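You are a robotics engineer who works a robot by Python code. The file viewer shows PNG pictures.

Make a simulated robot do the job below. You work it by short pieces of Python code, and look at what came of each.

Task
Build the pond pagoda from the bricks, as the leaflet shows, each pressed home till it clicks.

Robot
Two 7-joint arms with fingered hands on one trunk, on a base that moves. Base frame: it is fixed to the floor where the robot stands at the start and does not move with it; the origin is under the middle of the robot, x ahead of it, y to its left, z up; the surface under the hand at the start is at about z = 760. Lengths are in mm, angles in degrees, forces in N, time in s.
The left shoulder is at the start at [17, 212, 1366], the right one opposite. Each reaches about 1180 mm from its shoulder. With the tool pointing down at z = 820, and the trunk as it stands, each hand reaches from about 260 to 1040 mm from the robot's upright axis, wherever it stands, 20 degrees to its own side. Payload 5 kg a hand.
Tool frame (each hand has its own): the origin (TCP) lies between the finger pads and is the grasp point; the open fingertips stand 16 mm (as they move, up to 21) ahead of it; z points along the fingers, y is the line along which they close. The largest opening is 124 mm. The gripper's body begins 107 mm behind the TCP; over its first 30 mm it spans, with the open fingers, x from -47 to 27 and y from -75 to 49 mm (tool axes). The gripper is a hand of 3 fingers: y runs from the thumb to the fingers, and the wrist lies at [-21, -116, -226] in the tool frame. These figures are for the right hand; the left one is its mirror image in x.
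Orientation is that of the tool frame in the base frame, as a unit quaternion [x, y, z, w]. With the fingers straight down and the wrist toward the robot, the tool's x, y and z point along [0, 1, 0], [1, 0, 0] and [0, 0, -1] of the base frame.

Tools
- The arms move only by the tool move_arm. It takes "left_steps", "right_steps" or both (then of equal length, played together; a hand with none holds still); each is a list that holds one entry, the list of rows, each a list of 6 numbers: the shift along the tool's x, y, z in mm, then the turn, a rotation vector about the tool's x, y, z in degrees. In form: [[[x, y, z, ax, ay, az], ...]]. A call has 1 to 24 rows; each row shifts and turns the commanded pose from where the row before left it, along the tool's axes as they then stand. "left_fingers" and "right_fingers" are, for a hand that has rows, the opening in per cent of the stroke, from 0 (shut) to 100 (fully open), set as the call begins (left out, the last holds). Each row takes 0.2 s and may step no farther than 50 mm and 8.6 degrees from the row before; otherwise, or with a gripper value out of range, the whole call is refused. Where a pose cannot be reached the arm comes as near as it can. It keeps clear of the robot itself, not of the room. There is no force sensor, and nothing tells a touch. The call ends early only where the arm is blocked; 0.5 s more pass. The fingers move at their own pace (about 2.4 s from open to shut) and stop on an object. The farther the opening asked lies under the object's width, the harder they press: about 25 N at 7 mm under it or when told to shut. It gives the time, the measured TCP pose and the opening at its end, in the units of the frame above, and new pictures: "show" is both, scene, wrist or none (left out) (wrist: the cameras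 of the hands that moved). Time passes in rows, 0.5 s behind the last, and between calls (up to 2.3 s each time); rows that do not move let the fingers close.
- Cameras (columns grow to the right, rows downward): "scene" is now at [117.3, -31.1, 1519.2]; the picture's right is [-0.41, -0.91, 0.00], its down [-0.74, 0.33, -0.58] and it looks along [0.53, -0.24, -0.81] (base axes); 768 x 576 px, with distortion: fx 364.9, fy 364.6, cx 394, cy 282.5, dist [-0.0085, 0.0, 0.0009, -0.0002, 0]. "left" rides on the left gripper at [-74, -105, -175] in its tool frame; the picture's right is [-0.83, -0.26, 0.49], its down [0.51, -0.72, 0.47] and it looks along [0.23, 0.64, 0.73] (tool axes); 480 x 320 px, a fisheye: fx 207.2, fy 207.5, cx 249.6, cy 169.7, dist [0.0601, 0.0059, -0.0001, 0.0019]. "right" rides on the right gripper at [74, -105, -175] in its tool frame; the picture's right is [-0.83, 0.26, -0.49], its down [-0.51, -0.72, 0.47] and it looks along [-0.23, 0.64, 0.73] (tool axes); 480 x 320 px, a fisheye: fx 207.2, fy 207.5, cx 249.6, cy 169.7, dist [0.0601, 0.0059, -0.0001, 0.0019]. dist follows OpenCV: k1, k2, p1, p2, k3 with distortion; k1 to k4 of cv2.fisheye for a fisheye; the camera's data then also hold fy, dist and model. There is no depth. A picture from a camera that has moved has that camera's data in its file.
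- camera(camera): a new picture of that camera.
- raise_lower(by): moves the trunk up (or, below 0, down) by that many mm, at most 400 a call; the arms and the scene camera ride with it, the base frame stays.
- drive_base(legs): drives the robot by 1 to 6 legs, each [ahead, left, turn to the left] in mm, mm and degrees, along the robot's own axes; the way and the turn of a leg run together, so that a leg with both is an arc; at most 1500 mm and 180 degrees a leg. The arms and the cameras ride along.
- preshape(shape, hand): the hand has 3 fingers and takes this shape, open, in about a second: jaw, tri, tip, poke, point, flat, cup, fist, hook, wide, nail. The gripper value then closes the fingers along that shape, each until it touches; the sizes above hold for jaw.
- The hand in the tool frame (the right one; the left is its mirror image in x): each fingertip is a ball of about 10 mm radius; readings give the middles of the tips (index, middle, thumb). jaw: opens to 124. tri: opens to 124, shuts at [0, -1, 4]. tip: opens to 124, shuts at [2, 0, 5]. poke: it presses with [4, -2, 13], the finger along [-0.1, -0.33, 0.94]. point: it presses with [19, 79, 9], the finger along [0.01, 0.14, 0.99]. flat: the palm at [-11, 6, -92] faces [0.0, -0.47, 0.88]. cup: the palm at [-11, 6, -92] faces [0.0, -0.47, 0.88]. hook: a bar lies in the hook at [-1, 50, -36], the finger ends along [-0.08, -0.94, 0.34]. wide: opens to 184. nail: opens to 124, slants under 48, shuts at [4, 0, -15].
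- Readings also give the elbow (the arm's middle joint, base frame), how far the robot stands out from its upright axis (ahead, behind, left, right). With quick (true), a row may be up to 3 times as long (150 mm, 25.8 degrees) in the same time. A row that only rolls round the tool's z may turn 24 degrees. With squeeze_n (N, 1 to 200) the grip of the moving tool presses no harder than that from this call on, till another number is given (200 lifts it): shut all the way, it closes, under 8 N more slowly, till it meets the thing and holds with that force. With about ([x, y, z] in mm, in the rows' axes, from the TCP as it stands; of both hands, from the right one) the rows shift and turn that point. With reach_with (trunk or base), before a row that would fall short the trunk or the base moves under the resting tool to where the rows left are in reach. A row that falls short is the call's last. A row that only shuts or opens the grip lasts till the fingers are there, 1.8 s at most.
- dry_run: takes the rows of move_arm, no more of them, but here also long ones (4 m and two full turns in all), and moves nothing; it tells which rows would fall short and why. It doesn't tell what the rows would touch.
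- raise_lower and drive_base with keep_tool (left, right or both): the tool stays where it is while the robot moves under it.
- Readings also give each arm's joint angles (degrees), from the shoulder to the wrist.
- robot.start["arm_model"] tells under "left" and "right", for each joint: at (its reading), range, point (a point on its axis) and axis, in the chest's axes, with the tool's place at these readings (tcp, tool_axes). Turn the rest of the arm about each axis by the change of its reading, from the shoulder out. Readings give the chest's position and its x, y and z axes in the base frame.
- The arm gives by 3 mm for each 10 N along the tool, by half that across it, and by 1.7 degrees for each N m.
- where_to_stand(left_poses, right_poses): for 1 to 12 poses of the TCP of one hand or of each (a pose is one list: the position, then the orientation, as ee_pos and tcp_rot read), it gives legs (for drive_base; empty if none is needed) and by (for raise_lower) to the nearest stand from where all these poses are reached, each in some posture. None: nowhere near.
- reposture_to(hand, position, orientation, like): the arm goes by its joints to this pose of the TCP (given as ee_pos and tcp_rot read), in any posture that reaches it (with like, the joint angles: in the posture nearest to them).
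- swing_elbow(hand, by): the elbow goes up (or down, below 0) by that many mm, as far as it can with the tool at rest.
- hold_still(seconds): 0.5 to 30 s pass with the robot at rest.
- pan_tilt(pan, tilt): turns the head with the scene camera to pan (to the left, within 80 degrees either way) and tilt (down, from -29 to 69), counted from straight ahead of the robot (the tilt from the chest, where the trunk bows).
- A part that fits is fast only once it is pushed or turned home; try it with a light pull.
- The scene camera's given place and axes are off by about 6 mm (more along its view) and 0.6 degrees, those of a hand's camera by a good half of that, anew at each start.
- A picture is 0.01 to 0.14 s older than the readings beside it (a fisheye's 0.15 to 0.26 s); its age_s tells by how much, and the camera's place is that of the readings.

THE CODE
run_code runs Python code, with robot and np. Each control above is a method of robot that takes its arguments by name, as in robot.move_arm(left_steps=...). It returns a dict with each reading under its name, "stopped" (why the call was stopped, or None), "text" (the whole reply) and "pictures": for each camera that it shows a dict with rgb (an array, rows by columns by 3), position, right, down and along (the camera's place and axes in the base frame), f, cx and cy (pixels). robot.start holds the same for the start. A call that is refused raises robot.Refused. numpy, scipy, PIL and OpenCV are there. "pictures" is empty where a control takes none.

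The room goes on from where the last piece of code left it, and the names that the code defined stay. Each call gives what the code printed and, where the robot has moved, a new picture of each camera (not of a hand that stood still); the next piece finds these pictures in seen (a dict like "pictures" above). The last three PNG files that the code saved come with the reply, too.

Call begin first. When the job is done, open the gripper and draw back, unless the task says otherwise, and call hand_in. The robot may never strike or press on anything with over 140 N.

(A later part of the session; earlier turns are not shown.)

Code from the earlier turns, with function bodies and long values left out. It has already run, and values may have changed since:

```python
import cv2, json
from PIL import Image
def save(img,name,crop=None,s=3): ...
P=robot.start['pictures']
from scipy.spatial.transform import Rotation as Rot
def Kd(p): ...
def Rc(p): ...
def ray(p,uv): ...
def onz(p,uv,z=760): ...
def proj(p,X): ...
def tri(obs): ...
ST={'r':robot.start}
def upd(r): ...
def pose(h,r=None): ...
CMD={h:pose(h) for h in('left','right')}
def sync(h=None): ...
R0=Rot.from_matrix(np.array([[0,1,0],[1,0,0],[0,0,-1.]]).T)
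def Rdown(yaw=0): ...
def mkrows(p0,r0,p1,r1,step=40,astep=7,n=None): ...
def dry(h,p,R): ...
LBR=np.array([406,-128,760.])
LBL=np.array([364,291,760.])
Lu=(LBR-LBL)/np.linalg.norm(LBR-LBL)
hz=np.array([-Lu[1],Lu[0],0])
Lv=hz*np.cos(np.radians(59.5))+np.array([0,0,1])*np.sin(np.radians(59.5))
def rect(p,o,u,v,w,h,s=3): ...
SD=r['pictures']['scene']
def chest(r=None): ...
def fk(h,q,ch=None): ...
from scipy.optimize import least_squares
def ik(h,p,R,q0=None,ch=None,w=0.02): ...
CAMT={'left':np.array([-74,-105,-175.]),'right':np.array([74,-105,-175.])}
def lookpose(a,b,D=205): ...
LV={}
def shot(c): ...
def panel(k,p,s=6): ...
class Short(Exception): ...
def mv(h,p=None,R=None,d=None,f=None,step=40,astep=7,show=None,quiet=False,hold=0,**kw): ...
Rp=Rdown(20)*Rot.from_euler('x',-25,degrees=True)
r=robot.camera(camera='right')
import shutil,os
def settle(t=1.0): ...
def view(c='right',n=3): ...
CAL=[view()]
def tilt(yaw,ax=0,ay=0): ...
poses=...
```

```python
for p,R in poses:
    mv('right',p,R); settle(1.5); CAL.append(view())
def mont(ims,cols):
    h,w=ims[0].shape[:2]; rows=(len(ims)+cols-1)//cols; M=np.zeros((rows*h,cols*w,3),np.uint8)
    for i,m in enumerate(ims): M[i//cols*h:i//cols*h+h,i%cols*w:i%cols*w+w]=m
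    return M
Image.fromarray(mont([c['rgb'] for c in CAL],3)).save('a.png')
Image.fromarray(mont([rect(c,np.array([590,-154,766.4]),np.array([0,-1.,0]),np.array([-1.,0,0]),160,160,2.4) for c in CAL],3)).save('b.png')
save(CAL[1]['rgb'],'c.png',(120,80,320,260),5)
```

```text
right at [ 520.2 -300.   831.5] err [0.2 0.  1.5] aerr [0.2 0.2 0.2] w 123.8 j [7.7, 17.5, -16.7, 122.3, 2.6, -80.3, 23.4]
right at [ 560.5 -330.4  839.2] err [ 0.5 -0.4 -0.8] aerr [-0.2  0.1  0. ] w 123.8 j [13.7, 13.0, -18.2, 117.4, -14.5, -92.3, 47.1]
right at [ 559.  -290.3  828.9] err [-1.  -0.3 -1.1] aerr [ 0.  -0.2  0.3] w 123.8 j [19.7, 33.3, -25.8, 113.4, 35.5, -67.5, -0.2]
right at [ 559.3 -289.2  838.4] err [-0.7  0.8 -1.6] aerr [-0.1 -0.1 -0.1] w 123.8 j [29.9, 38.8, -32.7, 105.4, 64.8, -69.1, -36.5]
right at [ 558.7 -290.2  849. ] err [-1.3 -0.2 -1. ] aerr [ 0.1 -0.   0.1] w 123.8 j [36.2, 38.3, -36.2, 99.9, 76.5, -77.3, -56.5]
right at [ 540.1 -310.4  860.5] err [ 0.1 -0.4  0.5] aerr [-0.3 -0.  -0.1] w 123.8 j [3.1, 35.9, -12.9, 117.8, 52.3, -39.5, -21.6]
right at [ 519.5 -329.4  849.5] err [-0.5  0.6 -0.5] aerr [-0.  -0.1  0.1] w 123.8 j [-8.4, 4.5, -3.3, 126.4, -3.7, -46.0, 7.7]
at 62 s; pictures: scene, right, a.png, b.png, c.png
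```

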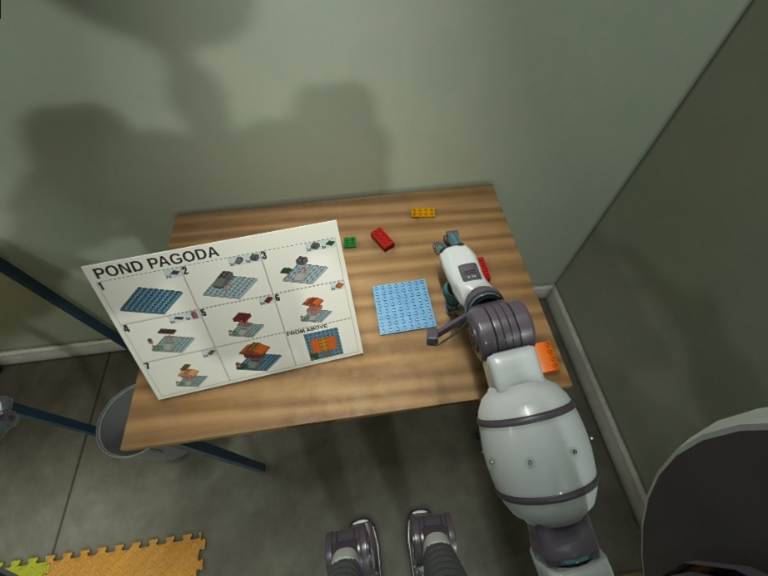

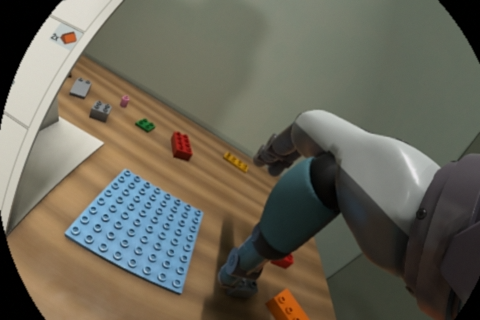

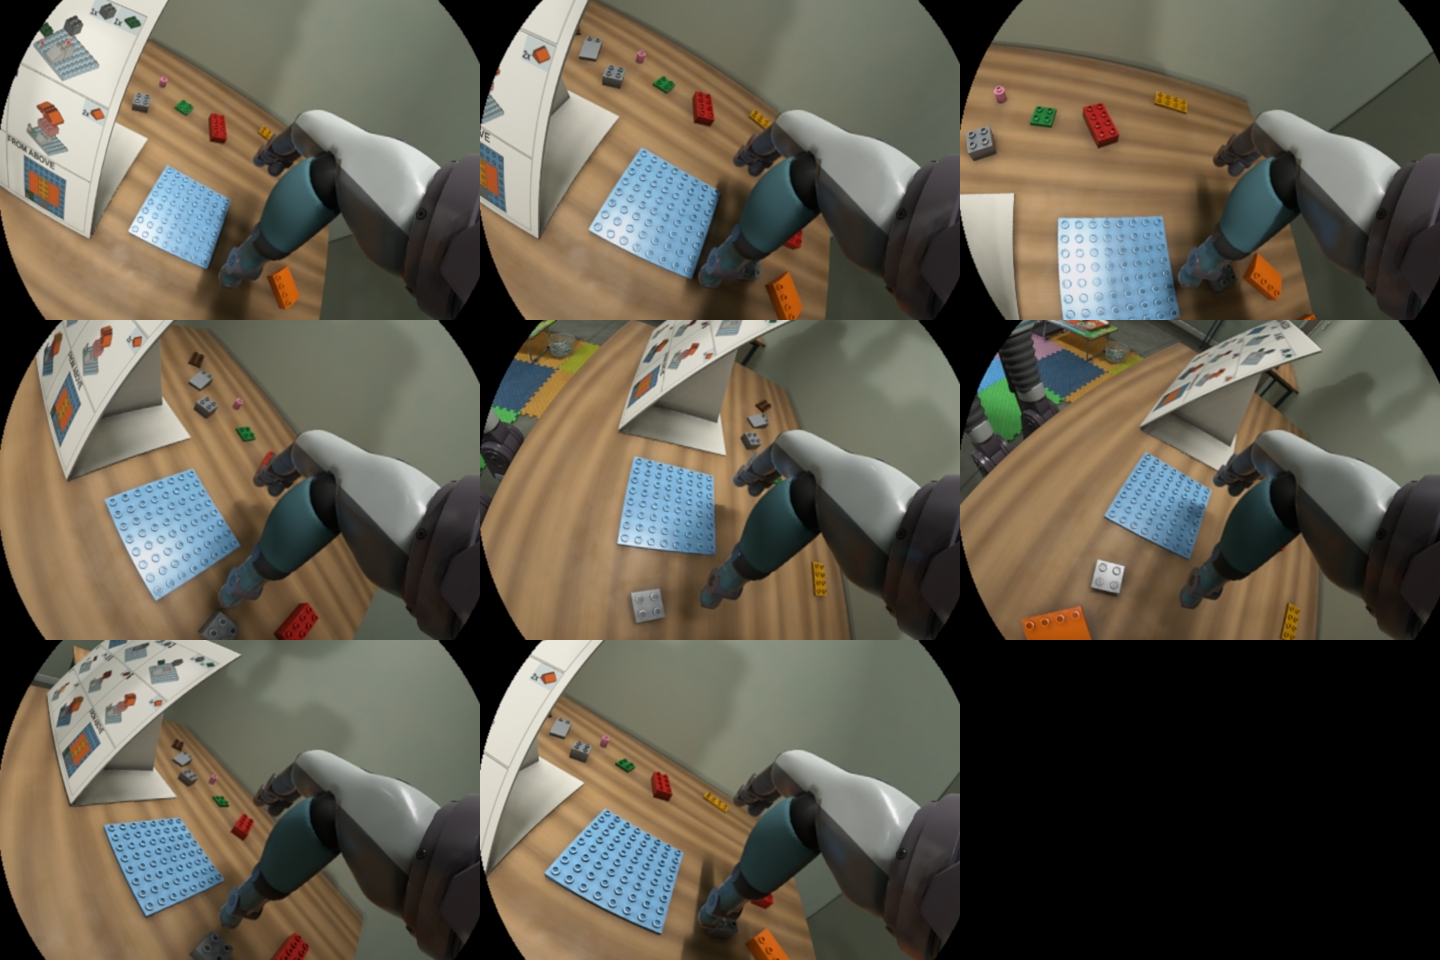

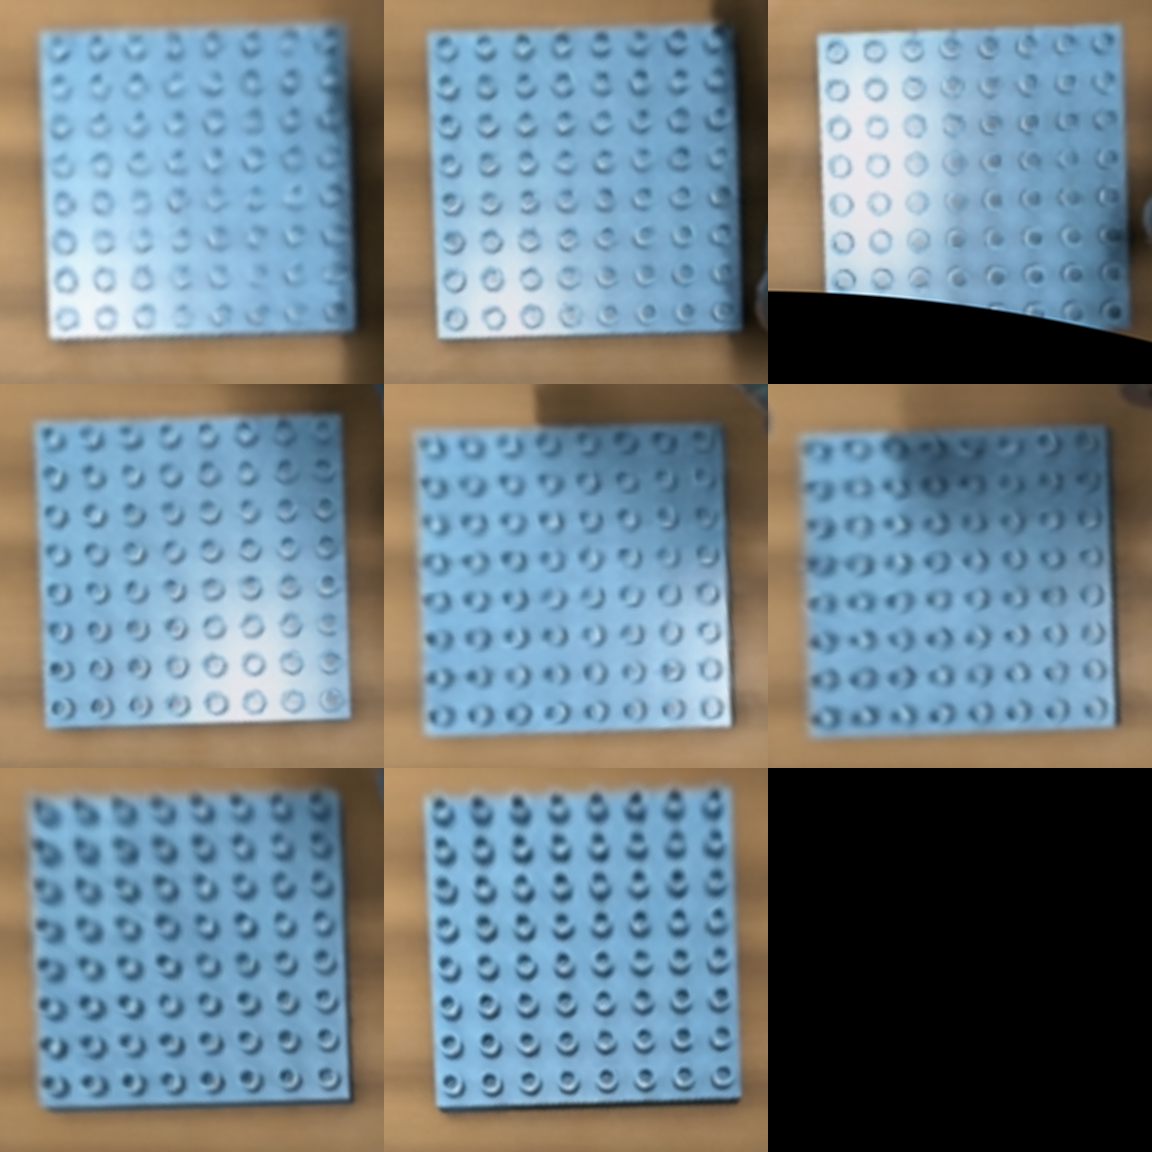

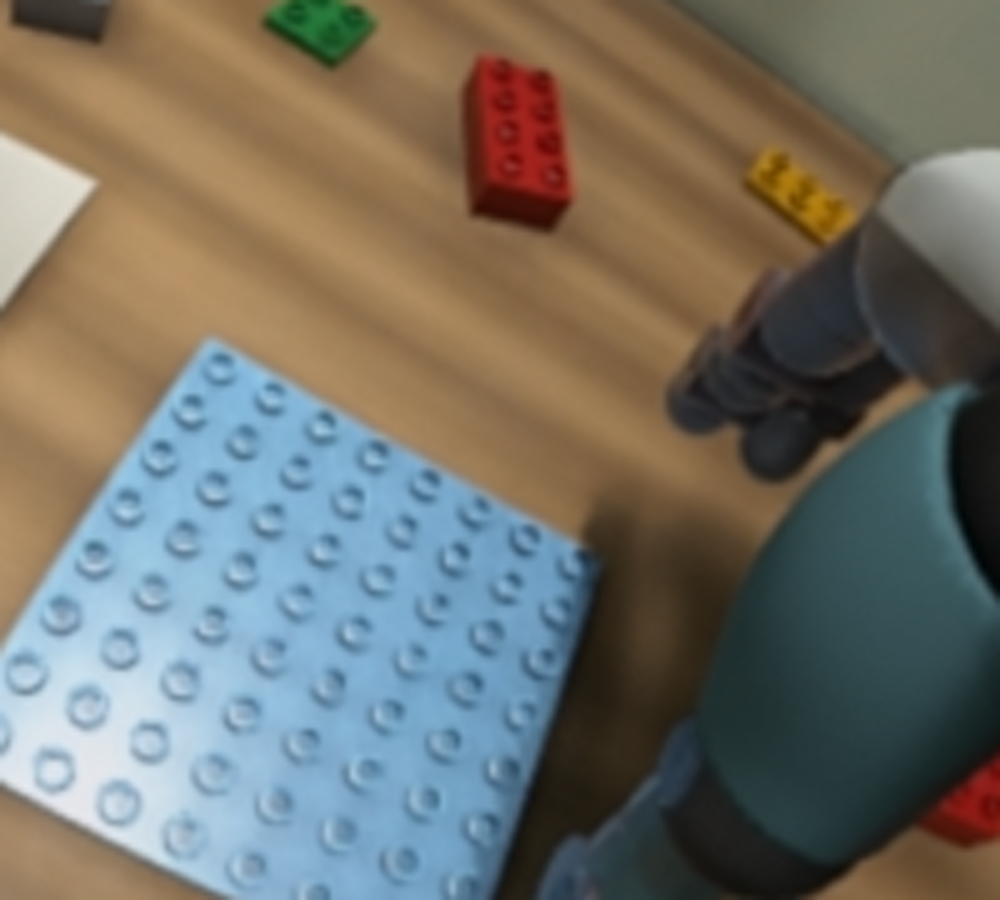

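```python
src=r'''
from scipy.ndimage import map_coordinates
from scipy.spatial import ConvexHull
G=dict(H=19.2,HP=6.4,HB=4.0,lip=4.0,gap=0.15,sh=4.0,sr=4.7,tz=760.)
TYPES=dict(base=(8,8,'HB',0),g1=(2,2,'H',0),g2=(2,2,'H',0),gs=(3,2,'H',1),green=(2,2,'HP',0),brown=(4,2,'HP',0),yel=(4,2,'HP',0),r1=(4,2,'H',0),r2=(4,2,'H',0),o1=(3,4,'H',1),o2=(3,4,'H',1),pink=(1,1,'H',2))
def geom(n):
    nx,ny,hk,sl=TYPES[n]; h=G[hk]; a=nx*8-G['gap']; b=ny*8-G['gap']
    if sl==2:
        N=16; t=np.arange(N)*2*np.pi/N; ring=np.c_[np.cos(t),np.sin(t)]*(a*1.01)
        V=np.r_[np.c_[ring,np.zeros(N)],np.c_[ring,np.full(N,h)]]
        F=[list(range(N))[::-1],list(range(N,2*N))]+[[i,(i+1)%N,N+(i+1)%N,N+i] for i in range(N)]
        return V,F,np.array([[0,0,h]])
    pr=[(-a,0),(a,0),(a,h),(-a,h)] if not sl else [(-a,0),(a,0),(a,h),(nx*8-16,h),(-a,G['lip'])]
    m=len(pr); V=np.array([[x,-b,z] for x,z in pr]+[[x,b,z] for x,z in pr],float)
    F=[list(range(m)),list(range(m,2*m))[::-1]]+[[(i+1)%m,i,m+i,m+(i+1)%m] for i in range(m)]
    st=np.array([[(i-(nx-1)/2)*16,(j-(ny-1)/2)*16,h] for i in (range(nx) if not sl else [nx-1]) for j in range(ny)])
    return V,F,st
def planes(V,F):
    Nn=np.array([np.cross(V[f[1]]-V[f[0]],V[f[2]]-V[f[1]]) for f in F]); Nn/=np.linalg.norm(Nn,axis=1)[:,None]
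    return Nn,np.array([Nn[i]@V[f[0]] for i,f in enumerate(F)])
def T6(v): return np.array(v[:3],float),Rot.from_euler('xyz',v[3:6],degrees=True)
def to6(p,R): return np.r_[p,R.as_euler('xyz',degrees=True)]
def cast(o,D,objs,balls=()):
    best=np.full(len(D),1e9); lab=np.full(len(D),-1)
    for k,(n,v) in enumerate(objs.items()):
        p,R=T6(v); V,F,st=geom(n); Nn,dd=planes(V,F); ol=R.inv().apply(o-p); Dl=R.inv().apply(D)
        rad=np.linalg.norm(V,axis=1).max()+6
        sel=np.where(np.linalg.norm(np.cross(Dl,ol),axis=1)<rad)[0]
        if not len(sel): continue
        Dl=Dl[sel]; den=Dl@Nn.T; den[np.abs(den)<1e-9]=1e-9; t=(dd-Nn@ol)/den
        ti=np.where(den<0,t,-1e9); to=np.where(den>0,t,1e9).min(1); fi=ti.argmax(1); ti=ti.max(1)
        if TYPES[n][3]==2: fi=np.minimum(fi,2)
        hit=(ti<to)&(ti>0)&(ti<best[sel]); best[sel[hit]]=ti[hit]; lab[sel[hit]]=k*100+fi[hit]
        t0=(st[0,2]+G['sh']-ol[2])/Dl[:,2]; t1=(st[0,2]-ol[2])/Dl[:,2]; ta=np.minimum(t0,t1); tb=np.maximum(t0,t1)
        A=(Dl[:,:2]**2).sum(1)[:,None]+1e-12; oc=ol[:2]-st[:,:2]; B=Dl[:,:2]@oc.T; C=(oc**2).sum(1)-G['sr']**2
        disc=B*B-A*C; s=np.sqrt(np.maximum(disc,0)); a=np.maximum((-B-s)/A,ta[:,None]); b=np.minimum((-B+s)/A,tb[:,None])
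        ts=np.where((disc>0)&(a<b)&(a>0),a,1e9).min(1); hit=ts<best[sel]; best[sel[hit]]=ts[hit]; lab[sel[hit]]=k*100+99
    for c,r in balls:
        oc=o-c; B=D@oc; disc=B*B-(oc@oc-r*r); t=-B-np.sqrt(np.maximum(disc,0)); hit=(disc>0)&(t>0)&(t<best); best[hit]=t[hit]; lab[hit]=-9
    return best,lab
DEL={'right':np.zeros(6),'left':np.zeros(6),'scene':np.zeros(6)}
def cor(p,d=None):
    if p.get('cor'): return p
    d=DEL[p['cam']] if d is None else d; R=Rc(p); q=dict(p); q['position']=np.array(p['position'])+R@d[:3]
    M=R@Rot.from_rotvec(np.radians(d[3:6])).as_matrix(); q['right'],q['down'],q['along']=M.T; q['cor']=True
    return q
HM={}
def measure(p,objs,n,rng=3.0,mask=None,balls=(),clear=1.8,minc=6):
    k=list(objs).index(n); V,F,st=geom(n); Nn,dd=planes(V,F); t,R=T6(objs[n]); o=np.array(p['position'])
    front=(Nn@R.inv().apply(o-t)-dd)>0; E={}
    for i,f in enumerate(F):
        for a,b in zip(f,f[1:]+f[:1]): E.setdefault((min(a,b),max(a,b)),[]).append(i)
    I=[]
    dist=np.linalg.norm(o-t)
    for (a,b),fs in E.items():
        if not front[fs].any(): continue
        L=np.linalg.norm(V[a]-V[b]); m=max(1,int(L/(2.0*dist/p['f'])))
        for s in (np.arange(m)+.5)/m: I.append((a,b,s))
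    I=np.array(I); a=I[:,0].astype(int); b=I[:,1].astype(int); s=I[:,2:3]
    X=R.apply(V[a]*(1-s)+V[b]*s)+t; e=R.apply(V[b]-V[a]); e/=np.linalg.norm(e,axis=1)[:,None]
    uv=proj(p,X); tg=proj(p,X+e*.5)-uv; ln=np.linalg.norm(tg,axis=1); tg/=ln[:,None]; nr=np.c_[-tg[:,1],tg[:,0]]
    H,W=p['rgb'].shape[:2]
    ok=(uv[:,0]>4)&(uv[:,0]<W-5)&(uv[:,1]>4)&(uv[:,1]<H-5)&(((X-o)@p['along'])/np.linalg.norm(X-o,axis=1)>0.35)
    if mask is not None: ok&=~mask[np.clip(uv[:,1].round().astype(int),0,H-1),np.clip(uv[:,0].round().astype(int),0,W-1)]
    a,b,s,X,uv,tg,nr=[z[ok] for z in(a,b,s,X,uv,tg,nr)]
    if not len(uv): return None
    offs=[(-clear,-1),(-clear,1),(-.2,0),(.2,0),(clear,-1),(clear,1)]
    Q=np.concatenate([uv+u*nr+w*tg for u,w in offs]); dep,lab=cast(o,ray(p,Q),objs,balls); lab=lab.reshape(6,-1); dep=dep.reshape(6,-1)
    ok=(lab[0]==lab[2])&(lab[1]==lab[2])&(lab[4]==lab[3])&(lab[5]==lab[3])&(lab[2]!=lab[3])&((lab[2]//100==k)|(lab[3]//100==k))&(lab!=-9).all(0)&((lab%100!=99)|(lab<0)).all(0)
    ok&=np.minimum(dep[2],dep[3])>np.linalg.norm(X-o,axis=1)-3
    a,b,s,X,uv,tg,nr=[z[ok] for z in(a,b,s,X,uv,tg,nr)]
    if not len(uv): return None
    u=np.arange(-rng-1,rng+1.01,.25); pr=0
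    if 'flt' not in p: p['flt']=[__import__('scipy.ndimage').ndimage.spline_filter(p['rgb'][...,c].astype(float)) for c in range(3)]
    for w in(-1,0,1):
        Q=uv[:,None]+u[None,:,None]*nr[:,None]+w*tg[:,None]
        pr=pr+np.stack([map_coordinates(p['flt'][c],[Q[...,1],Q[...,0]],order=3,prefilter=False,mode='nearest') for c in range(3)],-1)/3
    g=pr[:,4:]-pr[:,:-4]; uu=u[2:-2]; gm=g.mean(2,keepdims=True); g=np.linalg.norm((g-gm)*1.5+gm*.8,axis=2)
    pk=(g[:,1:-1]>=g[:,:-2])&(g[:,1:-1]>=g[:,2:]); sc=np.where(pk,g[:,1:-1]*np.exp(-.5*(uu[1:-1]/(rng*.6))**2),0); j=sc.argmax(1)+1; ii=np.arange(len(j))
    y0,y1,y2=g[ii,j-1],g[ii,j],g[ii,j+1]; off=uu[j]+.25*.5*(y0-y2)/np.minimum(y0-2*y1+y2,-1e-6)
    ok=(sc.max(1)>0)&(y1>minc)
    if not ok.any(): return None
    return dict(n=n,a=a[ok],b=b[ok],s=s[ok],uv=(uv+off[:,None]*nr)[ok],nr=nr[ok],w=np.clip(y1[ok]/25,0.2,1))
def resid(p,v,m):
    V=geom(m['n'])[0]; t,R=T6(v); X=R.apply(V[m['a']]*(1-m['s'])+V[m['b']]*m['s'])+t
    return ((proj(p,X)-m['uv'])*m['nr']).sum(1)*m['w']
def overlay(p,objs,names=None,crop=None,s=5,ms=(),gain=1.0,pad=14,size=None):
    names=names or list(objs); o=np.array(p['position']); pts=[]
    for n in names:
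        V,F,st=geom(n); t,R=T6(objs[n]); X=[]
        for f in F:
            for a,b in zip(f,f[1:]+f[:1]):
                if a<b: X.append(np.linspace(V[a],V[b],max(2,int(np.linalg.norm(V[a]-V[b])/1.5))))
        th=np.linspace(0,2*np.pi,12,endpoint=False)
        for c in st: X.append(c+np.c_[np.cos(th)*G['sr'],np.sin(th)*G['sr'],np.full(12,G['sh'])])
        X=R.apply(np.concatenate(X))+t; D=X-o; L=np.linalg.norm(D,axis=1); dep,_=cast(o,D/L[:,None],objs)
        pts.append(proj(p,X[dep>L-1.0]))
    pts=np.concatenate(pts); H,W=p['rgb'].shape[:2]
    if crop is None:
        c=(pts.min(0)+pts.max(0))/2; hw=(pts.max(0)-pts.min(0)).max()/2+pad; crop=(int(c[0]-hw),int(c[1]-hw),int(c[0]-hw)+int(2*hw),int(c[1]-hw)+int(2*hw))
    x0,y0,x1,y1=crop
    if size: s=size/(x1-x0)
    M=np.array([[s,0,-x0*s],[0,s,-y0*s]],float)
    im=cv2.warpAffine(np.clip(p['rgb']*float(gain),0,255).astype(np.uint8),M,(int(round((x1-x0)*s)),int(round((y1-y0)*s))),flags=cv2.INTER_CUBIC)
    for q in (pts-[x0,y0])*s: cv2.circle(im,(int(round(q[0])),int(round(q[1]))),1,(255,255,255),-1)
    for m in ms:
        if m is not None:
            for q in (m['uv']-[x0,y0])*s: cv2.circle(im,(int(round(q[0])),int(round(q[1]))),1,(0,255,0),-1)
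    return im
'''
exec(src)
mk=np.zeros((320,480),np.uint8)
cv2.fillPoly(mk,[np.array([(248,160),(268,135),(295,112),(320,105),(480,160),(480,320),(405,320),(402,280),(345,225),(290,262),(268,272),(245,292),(220,292),(215,275),(228,245),(250,228),(270,185),(264,175),(250,170)])],1)
mk=cv2.dilate(mk,np.ones((5,5),np.uint8))>0; HM['right']=mk
OB=dict(base=[508,-234,760,0,0,2],g1=[490,-366,760,0,0,-15],g2=[661,-59,760,0,0,0],gs=[691,25,760,0,0,0],green=[714,-129,760,0,0,0],brown=[724,112,760,0,0,0],yel=[790,-330,760,0,0,90],r1=[711,-213,760,0,0,30],r2=[578,-435,760,0,0,0],o1=[465,-445,760,0,0,0],o2=[340,-510,760,0,0,-90],pink=[744,-56,760,0,0,0])
OB={k:np.array(v,float) for k,v in OB.items()}
def top(p,x0,x1,y0,y1,z,s=3,grid=50):
    im=rect(p,np.array([x1,y1,z]),np.array([0,-1.,0]),np.array([-1.,0,0]),y1-y0,x1-x0,s).copy()
    for x in range(int(np.ceil(x0/grid)*grid),int(x1),grid):
        for y in range(int(np.ceil(y0/grid)*grid),int(y1),grid):
            c=(int((y1-y)*s),int((x1-x)*s)); cv2.drawMarker(im,c,(255,255,255),cv2.MARKER_CROSS,7,1); cv2.putText(im,f'{x},{y}',(c[0]+3,c[1]-3),0,.32,(255,255,255),1)
    return im
Image.fromarray(top(CAL[7],620,840,-380,160,775,2.5)).save('a.png')
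S=view('scene'); Image.fromarray(top(P['scene'],290,630,-560,-320,779,3)).save('b.png')
Image.fromarray(top(P['left'],620,840,-380,160,775,2.5)).save('c.png')
```

```text
at 62 s; pictures: a.png, b.png, c.png
```

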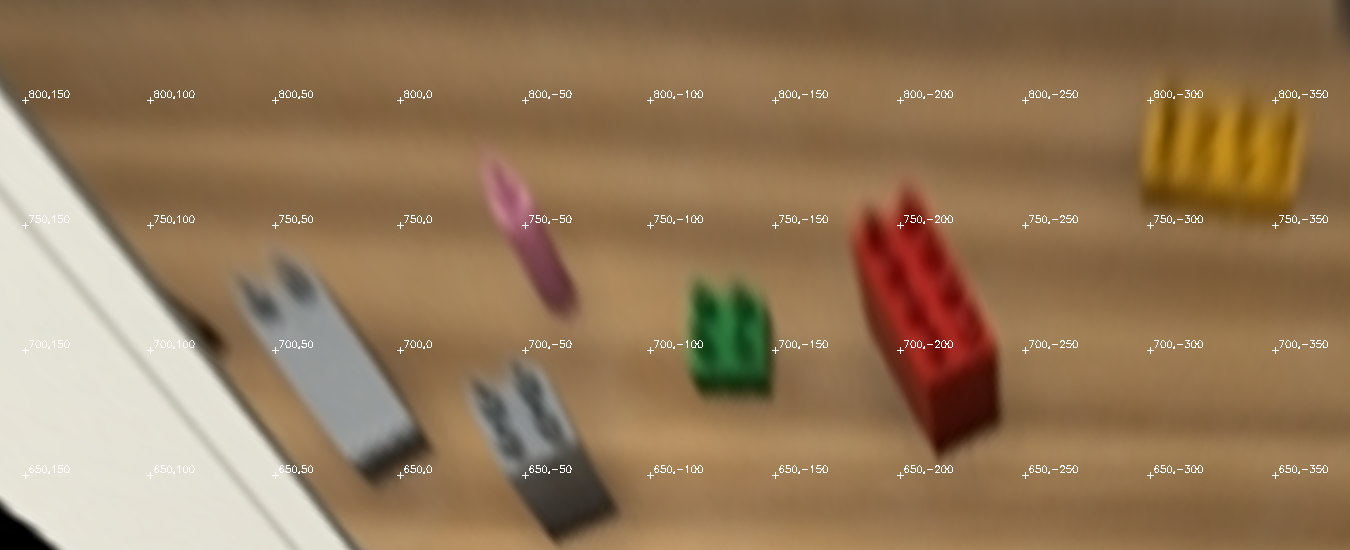

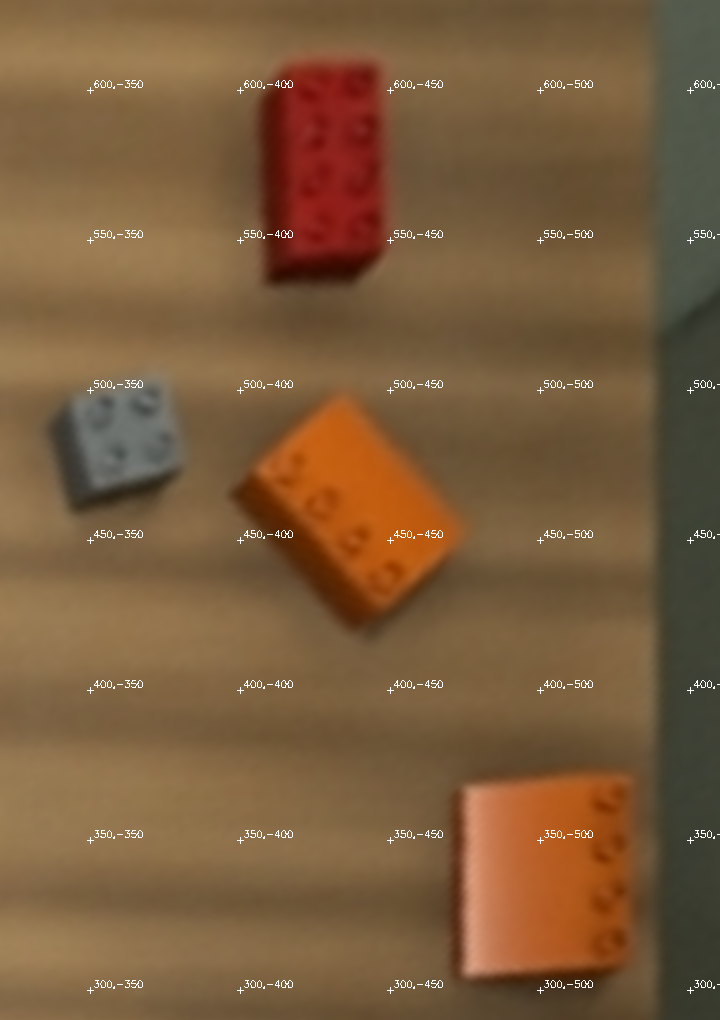

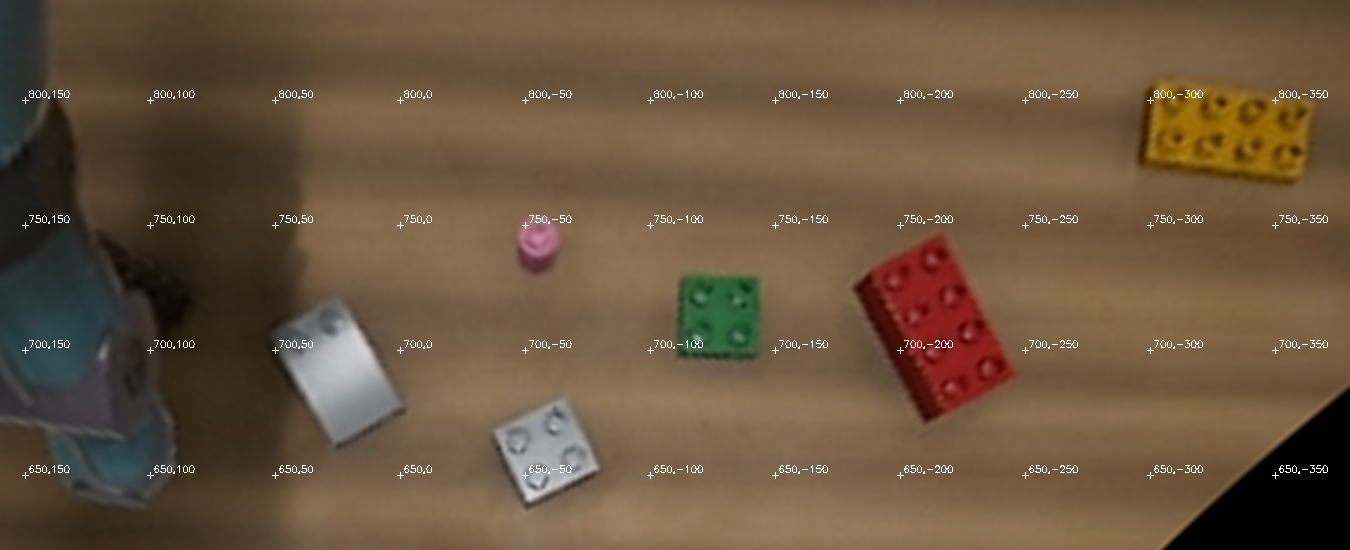

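```python
for n,(x,y,a) in dict(g1=(486,-363,18),g2=(660,-58,25),gs=(691,25,30),green=(715,-128,0),r1=(709,-213,27),yel=(790,-333,85),r2=(578,-433,0),o1=(461,-440,133),o2=(338,-505,-88),pink=(744,-55,0),brown=(724,110,60),base=(509,-234,2)).items():
    OB[n]=np.array([x,y,760,0,0,a],float)
np.set_printoptions(precision=2,suppress=True)
def bundle(views,use,cams=('right',),dims=(),rng=3.0,names=None,verbose=True):
    names=names or sorted({n for u in use for n in u})
    M=[(p,[m for m in (measure(cor(p),OB,n,rng,HM.get(p['cam'])) for n in u) if m is not None]) for p,u in zip(views,use)]
    x0=np.r_[np.concatenate([DEL[c] for c in cams]) if cams else [],[G[d] for d in dims],np.concatenate([OB[n][[0,1,5]] for n in names])]
    def put(x):
        i=0
        for c in cams: DEL[c]=x[i:i+6].copy(); i+=6
        for d in dims: G[d]=x[i]; i+=1
        for n in names: OB[n]=np.array([x[i],x[i+1],G['tz'],0,0,x[i+2]]); i+=3
    def f(x):
        put(x); r=[]
        for p,ms in M:
            q=cor(p)
            for m in ms: r.append(resid(q,OB[m['n']],m))
        return np.r_[np.concatenate(r),0.05*(x-x0)]
    s=least_squares(f,x0,loss='cauchy',f_scale=0.3 if rng<3 else 0.8,max_nfev=25); put(s.x)
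    if verbose:
        print('med',np.median(np.abs(s.fun)),len(s.fun),{c:DEL[c] for c in cams},{d:round(G[d],2) for d in dims})
    return M
for rng in(5,4,3): M=bundle(CAL,[['base']]*8,rng=rng)
M=bundle(CAL,[['base']]*8,rng=2.5,dims=('tz','HB'))
print(OB['base'])
Image.fromarray(mont([overlay(cor(p),OB,['base'],ms=ms,size=480) for p,ms in M],3)).save('a.png')
```

```text
med 0.41071058122602366 570 {'right': array([-0.3 , -1.37, -1.05, -1.12, -0.27, -0.66])} {}
med 0.20363192606441224 561 {'right': array([-1.05,  1.06, -2.22, -0.67, -0.14, -0.85])} {}
med 0.20227564259283337 616 {'right': array([-1.35,  1.76, -2.69, -0.52, -0.07, -0.87])} {}
med 0.14694672227654246 624 {'right': array([-1.12,  1.09, -3.32, -0.54, -0.07, -0.85])} {'tz': np.float64(759.68), 'HB': np.float64(4.98)}
[ 508.67 -238.51  759.68    0.      0.      2.28]
at 62 s; pictures: a.png
```

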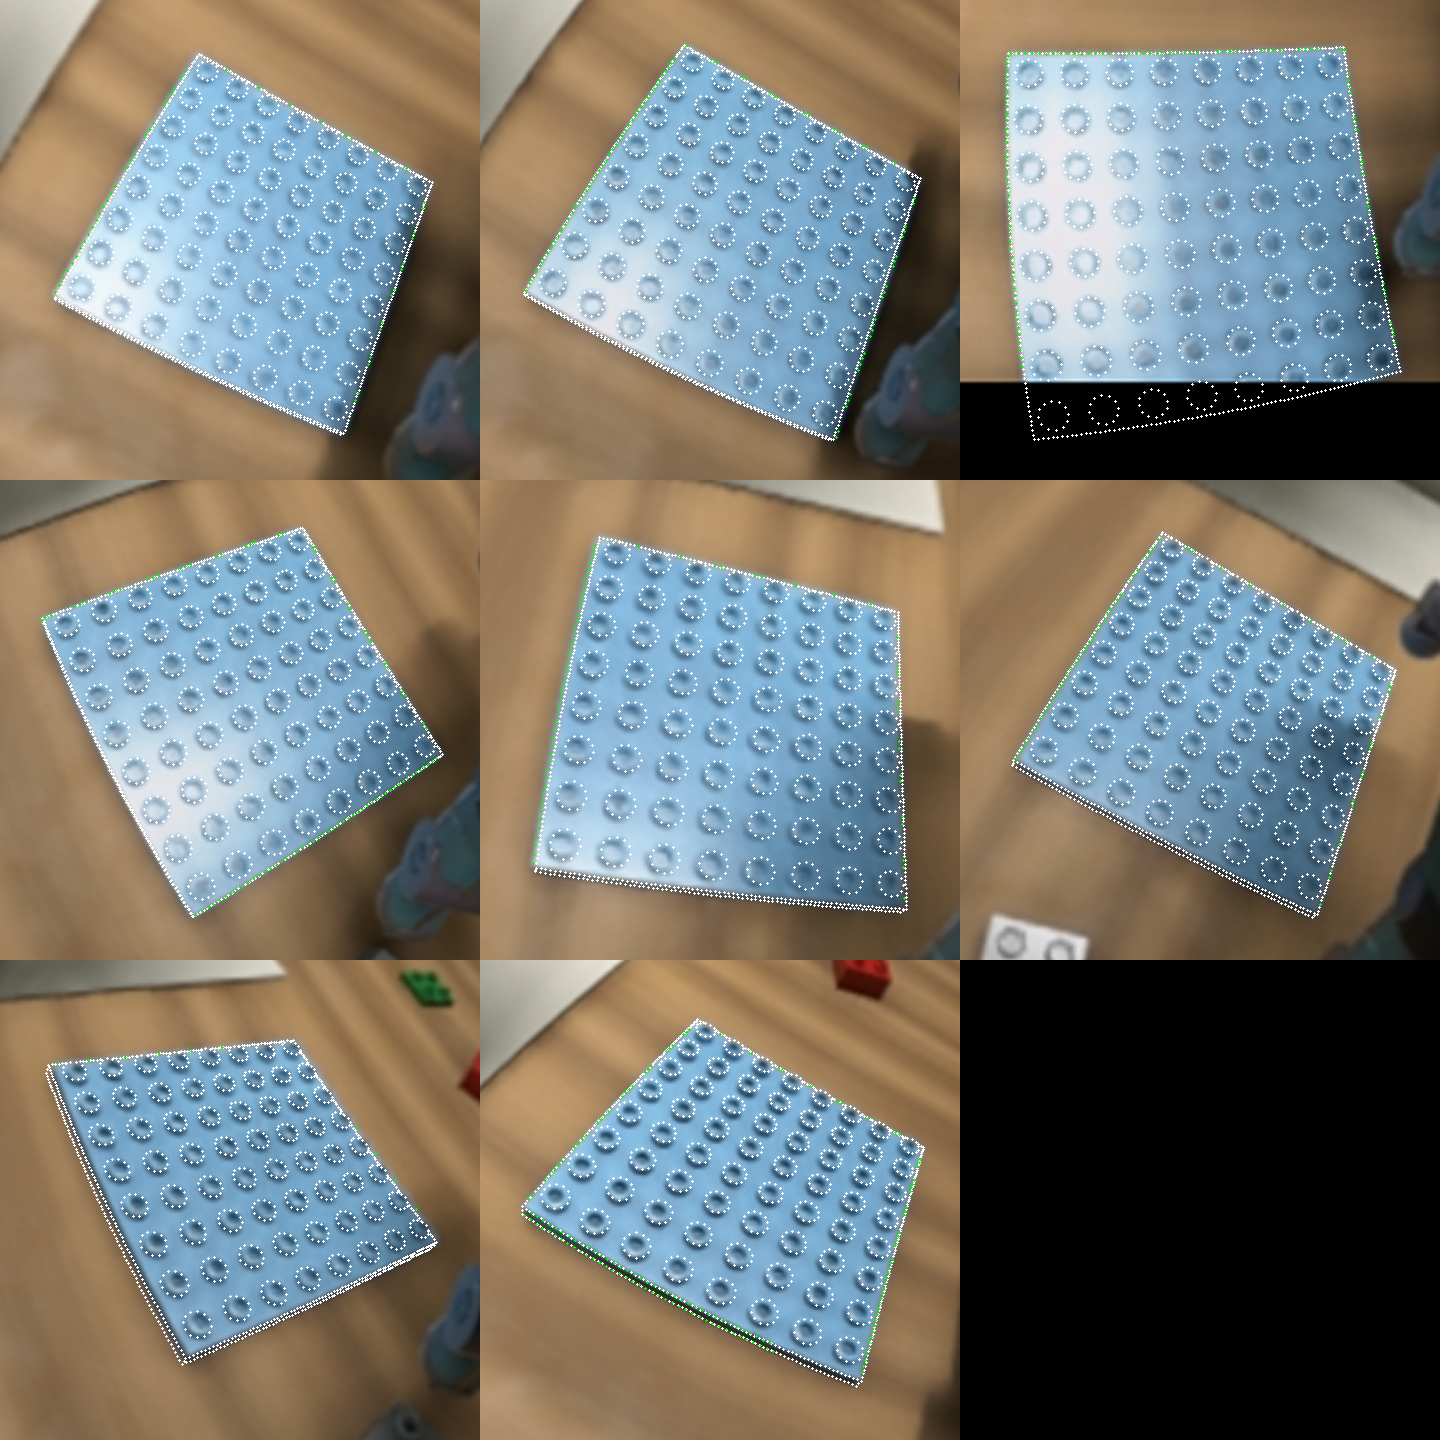

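```python
def scalech(ch,s,c):
    M=np.array([[s,0,c[0]*(1-s)],[0,s,c[1]*(1-s)]]); return cv2.warpAffine(ch,M,(ch.shape[1],ch.shape[0]),flags=cv2.INTER_CUBIC|cv2.WARP_INVERSE_MAP,borderMode=cv2.BORDER_REPLICATE)
def estCA(ps,c):
    out=[]
    for ci in(0,2):
        best=[]
        ss=np.linspace(.99,1.01,21)
        for s in ss:
            e=0
            for p in ps:
                im=p['rgb'].astype(np.float32); hp=lambda a:cv2.GaussianBlur(a,(0,0),1)-cv2.GaussianBlur(a,(0,0),2.5)
                yy,xx=np.mgrid[:im.shape[0],:im.shape[1]]; m=np.hypot(xx-c[0],yy-c[1])<(225 if im.shape[1]==480 else 1e4)
                a=hp(scalech(im[...,ci],s,c))[m]; b=hp(im[...,1])[m]; e+=(a*b).sum()/np.sqrt((a*a).sum()*(b*b).sum())
            best.append(e)
        j=np.argmax(best); pf=np.polyfit(ss[max(j-3,0):j+4],best[max(j-3,0):j+4],2); out.append(-pf[1]/2/pf[0])
    return out
CA={'right':estCA(CAL,(239.5,159.5)),'left':estCA(list(LV.values()),(239.5,159.5)),'scene':estCA([SD,S],(383.5,287.5))}
print({k:np.round(np.array(v)*1000,1) for k,v in CA.items()})
def fixca(p):
    if p.get('ca'): return p
    im=p['rgb'].astype(np.float32); c=((im.shape[1]-1)/2,(im.shape[0]-1)/2); a,b=CA[p['cam']]
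    p['rgb']=np.clip(np.dstack([scalech(im[...,0],a,c),im[...,1],scalech(im[...,2],b,c)]),0,255).round().astype(np.uint8); p['ca']=True; p.pop('flt',None); return p
_view=view
def view(c='right',n=3): return fixca(_view(c,n))
for p in CAL: fixca(p)
use=[['base','g2','green','r1'],['base','g2','gs','green','r1'],['base','g2','green','r1','yel'],['base','g2','green','gs'],['base','g1'],['base','g1'],['base'],['base','g2','gs','green','r1','yel']]
for rng in(6,5,4,3,3): M=bundle(CAL,use,rng=rng,cams=() if rng>4 else ('right',))
M=bundle(CAL,use,rng=2.5,dims=('tz','HB','H','HP'))
for n in OB: print(n,OB[n])
ims=[]
for p,ms in M:
    for m in ms:
        if m['n']!='base': ims.append(overlay(cor(p),OB,[m['n']],ms=[m],size=240,pad=8))
Image.fromarray(mont(ims,6)).save('a.png')
```

```text
{'right': array([1000., 1000.]), 'left': array([1000., 1000.]), 'scene': array([1000. , 1000.1])}
med 0.24323035871713103 1160 {} {}
med 0.2338398719667919 1181 {} {}
med 0.2553738072318266 1189 {'right': array([-0.96,  1.51, -3.42, -0.55,  0.01, -0.55])} {}
med 0.2416979816299294 1191 {'right': array([-1.01,  1.4 , -3.31, -0.57,  0.03, -0.52])} {}
med 0.2346217272062336 1191 {'right': array([-1.  ,  1.37, -3.25, -0.58,  0.03, -0.51])} {}
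med 0.16729434348586897 1194 {'right': array([-1.66,  1.  , -3.44, -0.61,  0.16, -0.48])} {'tz': np.float64(759.61), 'HB': np.float64(5.2), 'H': np.float64(17.8), 'HP': np.float64(5.13)}
base [ 509.22 -238.2   759.61    0.      0.      1.86]
g1 [ 488.38 -368.75  759.61    0.      0.     14.23]
g2 [655.63 -57.59 759.61   0.     0.    26.95]
gs [688.53  26.56 759.61   0.     0.    33.83]
green [ 713.23 -128.74  759.61    0.      0.     -1.07]
brown [724. 110. 760.   0.   0.  60.]
yel [ 790.08 -333.85  759.61    0.      0.     83.68]
r1 [ 706.95 -212.52  759.61    0.      0.     27.85]
r2 [ 578. -433.  760.    0.    0.    0.]
o1 [ 461. -440.  760.    0.    0.  133.]
o2 [ 338. -505.  760.    0.    0.  -88.]
pink [744. -55. 760.   0.   0.   0.]
at 62 s; pictures: a.png
```

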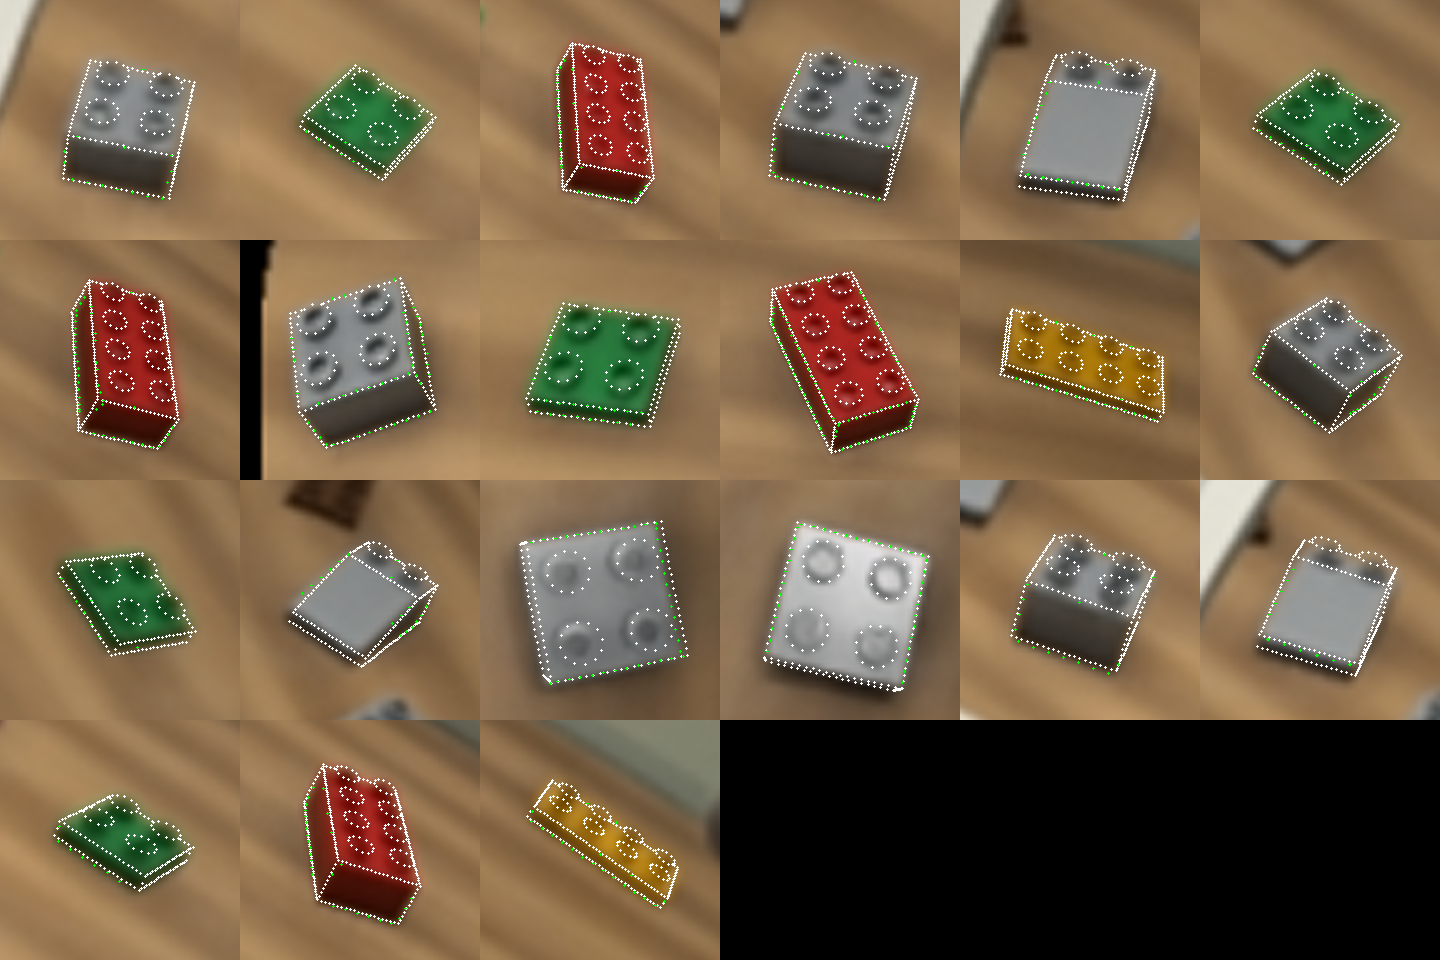

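```python
def view(c='right',n=3): return _view(c,n)
for p in CAL:
    t,R=pose('right',p['r']); tf,Rf,_=fk('right',p['r']['right_joint angles'],chest(p['r']))
    print(R.inv().apply(p['position']-t),(R.inv()*Rot.from_matrix(Rc(p))).as_euler('xyz',degrees=True),tf-t,np.degrees((Rf*R.inv()).as_rotvec()),p['r']['robot x, y, heading'])
GAM=[2.2]
src=src.replace("spline_filter(p['rgb'][...,c].astype(float))","spline_filter(150*(p['rgb'][...,c]/150.)**GAM[0]/GAM[0]**.7)")
_G,_D,_H=G,DEL,HM
exec(src); G,DEL,HM=_G,_D,_H
for g in(1.0,1.6,2.2):
    GAM[0]=g
    for p in CAL: p.pop('flt',None)
    for _ in range(2): M=bundle(CAL,use,rng=2.5,dims=('tz','HB','H','HP','gap'))
    print(OB['base'],OB['g1'])
```

```text
[  74.05 -105.24 -176.65] [ 32.75  29.52 162.47] [ 0.61 -0.2   1.01] [-0.06 -0.13  0.07] [-8.5, -145.1, 0.1]
[  73.95 -105.74 -174.75] [ 32.96  29.57 162.59] [ 0.19  1.32 -0.18] [ 0.   -0.08  0.06] [-8.5, -145.1, 0.1]
[  73.7  -105.05 -174.1 ] [ 32.86  29.36 162.59] [ 0.09  0.5  -1.73] [ 0.18 -0.07 -0.04] [-8.5, -145.1, 0.1]
[  73.95 -105.04 -176.07] [ 32.74  29.43 162.41] [ 0.79  0.26 -0.15] [-0.08  0.09  0.1 ] [-8.5, -145.1, 0.1]
[  75.15 -104.7  -173.91] [ 32.81  29.36 162.41] [ 0.1   1.48 -1.92] [0.04 0.13 0.09] [-8.5, -145.1, 0.1]
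[  72.91 -103.91 -173.61] [ 32.74  29.47 162.43] [ 1.3   0.78 -0.29] [-0.06  0.03 -0.08] [-8.5, -145.1, 0.1]
[  74.14 -104.84 -174.64] [ 32.64  29.53 162.49] [ 0.49  0.01 -0.77] [-0.11 -0.03 -0.04] [-8.5, -145.1, 0.1]
[  73.69 -106.16 -174.7 ] [ 32.76  29.5  162.5 ] [-1.15 -0.07  0.56] [ 0.03  0.07 -0.02] [-8.5, -145.1, 0.1]
med 0.15741575915657963 1194 {'right': array([-2.36,  1.45, -2.23, -0.63,  0.25, -0.43])} {'tz': np.float64(759.57), 'HB': np.float64(5.08), 'H': np.float64(18.02), 'HP': np.float64(5.16), 'gap': np.float64(0.46)}
med 0.15651302721718915 1105 {'right': array([-2.09,  1.58, -2.14, -0.63,  0.23, -0.36])} {'tz': np.float64(759.75), 'HB': np.float64(5.07), 'H': np.float64(18.03), 'HP': np.float64(5.23), 'gap': np.float64(0.46)}
[ 509.46 -238.47  759.75    0.      0.      1.73] [ 488.56 -368.28  759.75    0.      0.     14.16]
med 0.1300145421714905 1102 {'right': array([-0.61,  1.08, -2.73, -0.72,  0.18, -0.17])} {'tz': np.float64(759.96), 'HB': np.float64(5.83), 'H': np.float64(18.94), 'HP': np.float64(6.15), 'gap': np.float64(0.49)}
med 0.14079215252221114 1146 {'right': array([-2.28,  0.68, -3.09, -0.72,  0.36, -0.24])} {'tz': np.float64(759.23), 'HB': np.float64(5.87), 'H': np.float64(18.87), 'HP': np.float64(6.18), 'gap': np.float64(0.46)}
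[ 509.72 -237.95  759.23    0.      0.      1.54] [ 487.98 -368.17  759.23    0.      0.     13.99]
med 0.14777122478350396 1157 {'right': array([-2.22,  0.52, -3.59, -0.69,  0.33, -0.28])} {'tz': np.float64(758.58), 'HB': np.float64(6.5), 'H': np.float64(19.39), 'HP': np.float64(6.77), 'gap': np.float64(0.5)}
med 0.1467733785989339 1152 {'right': array([-2.2 ,  0.5 , -3.59, -0.7 ,  0.33, -0.25])} {'tz': np.float64(758.61), 'HB': np.float64(6.51), 'H': np.float64(19.4), 'HP': np.float64(6.78), 'gap': np.float64(0.49)}
[ 509.64 -237.72  758.61    0.      0.      1.58] [ 487.76 -368.26  758.61    0.      0.     14.05]
at 62 s; pictures: none, as the robot has not moved
```

```python
GAM[0]=2.0; G.update(H=19.2,HP=6.4,HB=6.4,gap=0.4,sh=3.6,sr=4.7,tz=759.7)
for p in CAL: p.pop('flt',None)
def leafd(X):
    X=np.atleast_2d(X); a=np.clip((X-LBL)@Lu,-5,428); b=np.clip((X-LBL)@Lv,0,308)
    d1=np.linalg.norm(X-(LBL+a[:,None]*Lu+b[:,None]*Lv),axis=1)
    # rib behind the middle: taken as a vertical triangle
    best=d1
    for s in np.linspace(0,1,8):
        A=LBL+210*Lu+hz*215; B=LBL+210*Lu+Lv*308*s; t=np.clip((X-A)@(B-A)/((B-A)@(B-A)),0,1)
        best=np.minimum(best,np.linalg.norm(X-(A+t[:,None]*(B-A)),axis=1))
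    return best
def armballs(h,q,ch=None):
    T,R,pts=fk(h,q,ch); sg=1 if h=='right' else -1
    B=[(pts[1]+(pts[3]-pts[1])*s,80,'upper') for s in np.linspace(0,1,8)]+[(pts[3]+(pts[5]-pts[3])*s,r,'fore') for s,r in zip(np.linspace(0,1,9),[65,65,60,60,75,80,70,55,58])]
    for c,r,nm in[([-21,-116,-226],58,'wrist'),([-21,-70,-185],45,'hand'),([-12,-30,-140],45,'hand'),([-10,15,-110],38,'hand'),([0,-50,-100],32,'thumb'),([0,-60,-50],22,'thumb'),([0,-70,0],14,'thumb'),([-5,50,-70],30,'fing'),([-5,70,-35],25,'fing'),([-5,70,0],22,'fing'),([74,-105,-175],25,'cam'),([30,-100,-185],20,'cam')]:
        B.append((T+R.apply([c[0]*sg,c[1],c[2]]),r,nm))
    return B
def clr(h,q,ch=None):
    B=armballs(h,q,ch); X=np.array([b[0] for b in B]); r=np.array([b[1] for b in B]); d=leafd(X)-r; i=d.argmin()
    wall=min((895-X[:,0]-r).min(),(X[:,1]+1005-r).min()); arm=np.array([b[2] in('upper','fore','wrist') for b in B])&(X[:,0]+r>274)
    return round(d[i]),B[i][2],'wall',round(wall),'table',round((X[arm,2]-r[arm]-760).min()) if arm.any() else None
def plan(h,wps,q=None,n=4):
    q=np.array(q if q is not None else ST['r'][h+'_joint angles'],float); p0,r0=CMD[h]
    for p1,r1 in wps:
        p1=np.array(p1,float); worst=None
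        for s in np.linspace(0,1,n+1)[1:]:
            q,e,pts=ik(h,p0+(p1-p0)*s,r0*Rot.from_rotvec((r0.inv()*r1).as_rotvec()*s),q); c=clr(h,q)
            if worst is None or c[0]<worst[0]: worst=c
        print(p1,'q',q.round(),'e',round(e,1),'elb',pts[3].round(),'end',c,'worst',worst[:2]); p0,r0=p1,r1
    return q
wps=[([470,-470,840],tilt(0)),([400,-520,840],tilt(0)),([620,-470,830],tilt(0)),([770,-370,840],tilt(30)),([760,-220,840],tilt(60)),([740,-100,850],tilt(90)),([740,20,850],tilt(90)),([740,110,850],tilt(90))]
q=plan('right',wps)
```

```text
[ 470. -470.  840.] q [ -4.  20.   8. 126.  19. -76.   6.] e 0.0 elb [ -64. -524.  924.] end (292, 'cam', 'wall', 330, 'table', 172) worst (203, 'cam')
[ 400. -520.  840.] q [-15.  22.  17. 131.  26. -72.   3.] e 0.0 elb [-144. -545.  953.] end (366, 'cam', 'wall', 380, 'table', 236) worst (310, 'cam')
[ 620. -470.  830.] q [ 15.  19.   2. 107.  17. -75.   4.] e 0.0 elb [  83. -512.  920.] end (251, 'cam', 'wall', 180, 'table', 151) worst (251, 'cam')
[ 770. -370.  840.] q [ 37.  17. -10.  82.  35. -72. -23.] e 0.0 elb [ 249. -490.  976.] end (227, 'cam', 'wall', 37, 'table', 136) worst (227, 'cam')
[ 760. -220.  840.] q [ 44.  11. -19.  75.  46. -77. -44.] e 0.0 elb [ 297. -438.  995.] end (150, 'cam', 'wall', 71, 'table', 155) worst (150, 'cam')
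[ 740. -100.  850.] q [ 52.   4. -27.  63.  55. -85. -66.] e 0.0 elb [ 349. -373. 1033.] end (85, 'fore', 'wall', 76, 'table', 193) worst (85, 'fore')
[740.  20. 850.] q [ 55.  -5. -31.  55.  51. -79. -63.] e 0.0 elb [ 366. -295. 1056.] end (4, 'fore', 'wall', 76, 'table', 216) worst (4, 'fore')
[740. 110. 850.] q [ 60. -13. -32.  43.  49. -73. -63.] e 0.0 elb [ 379. -229. 1094.] end (-15, 'fore', 'wall', 76, 'table', 242) worst (-18, 'fore')
at 62 s; pictures: none, as the robot has not moved
```

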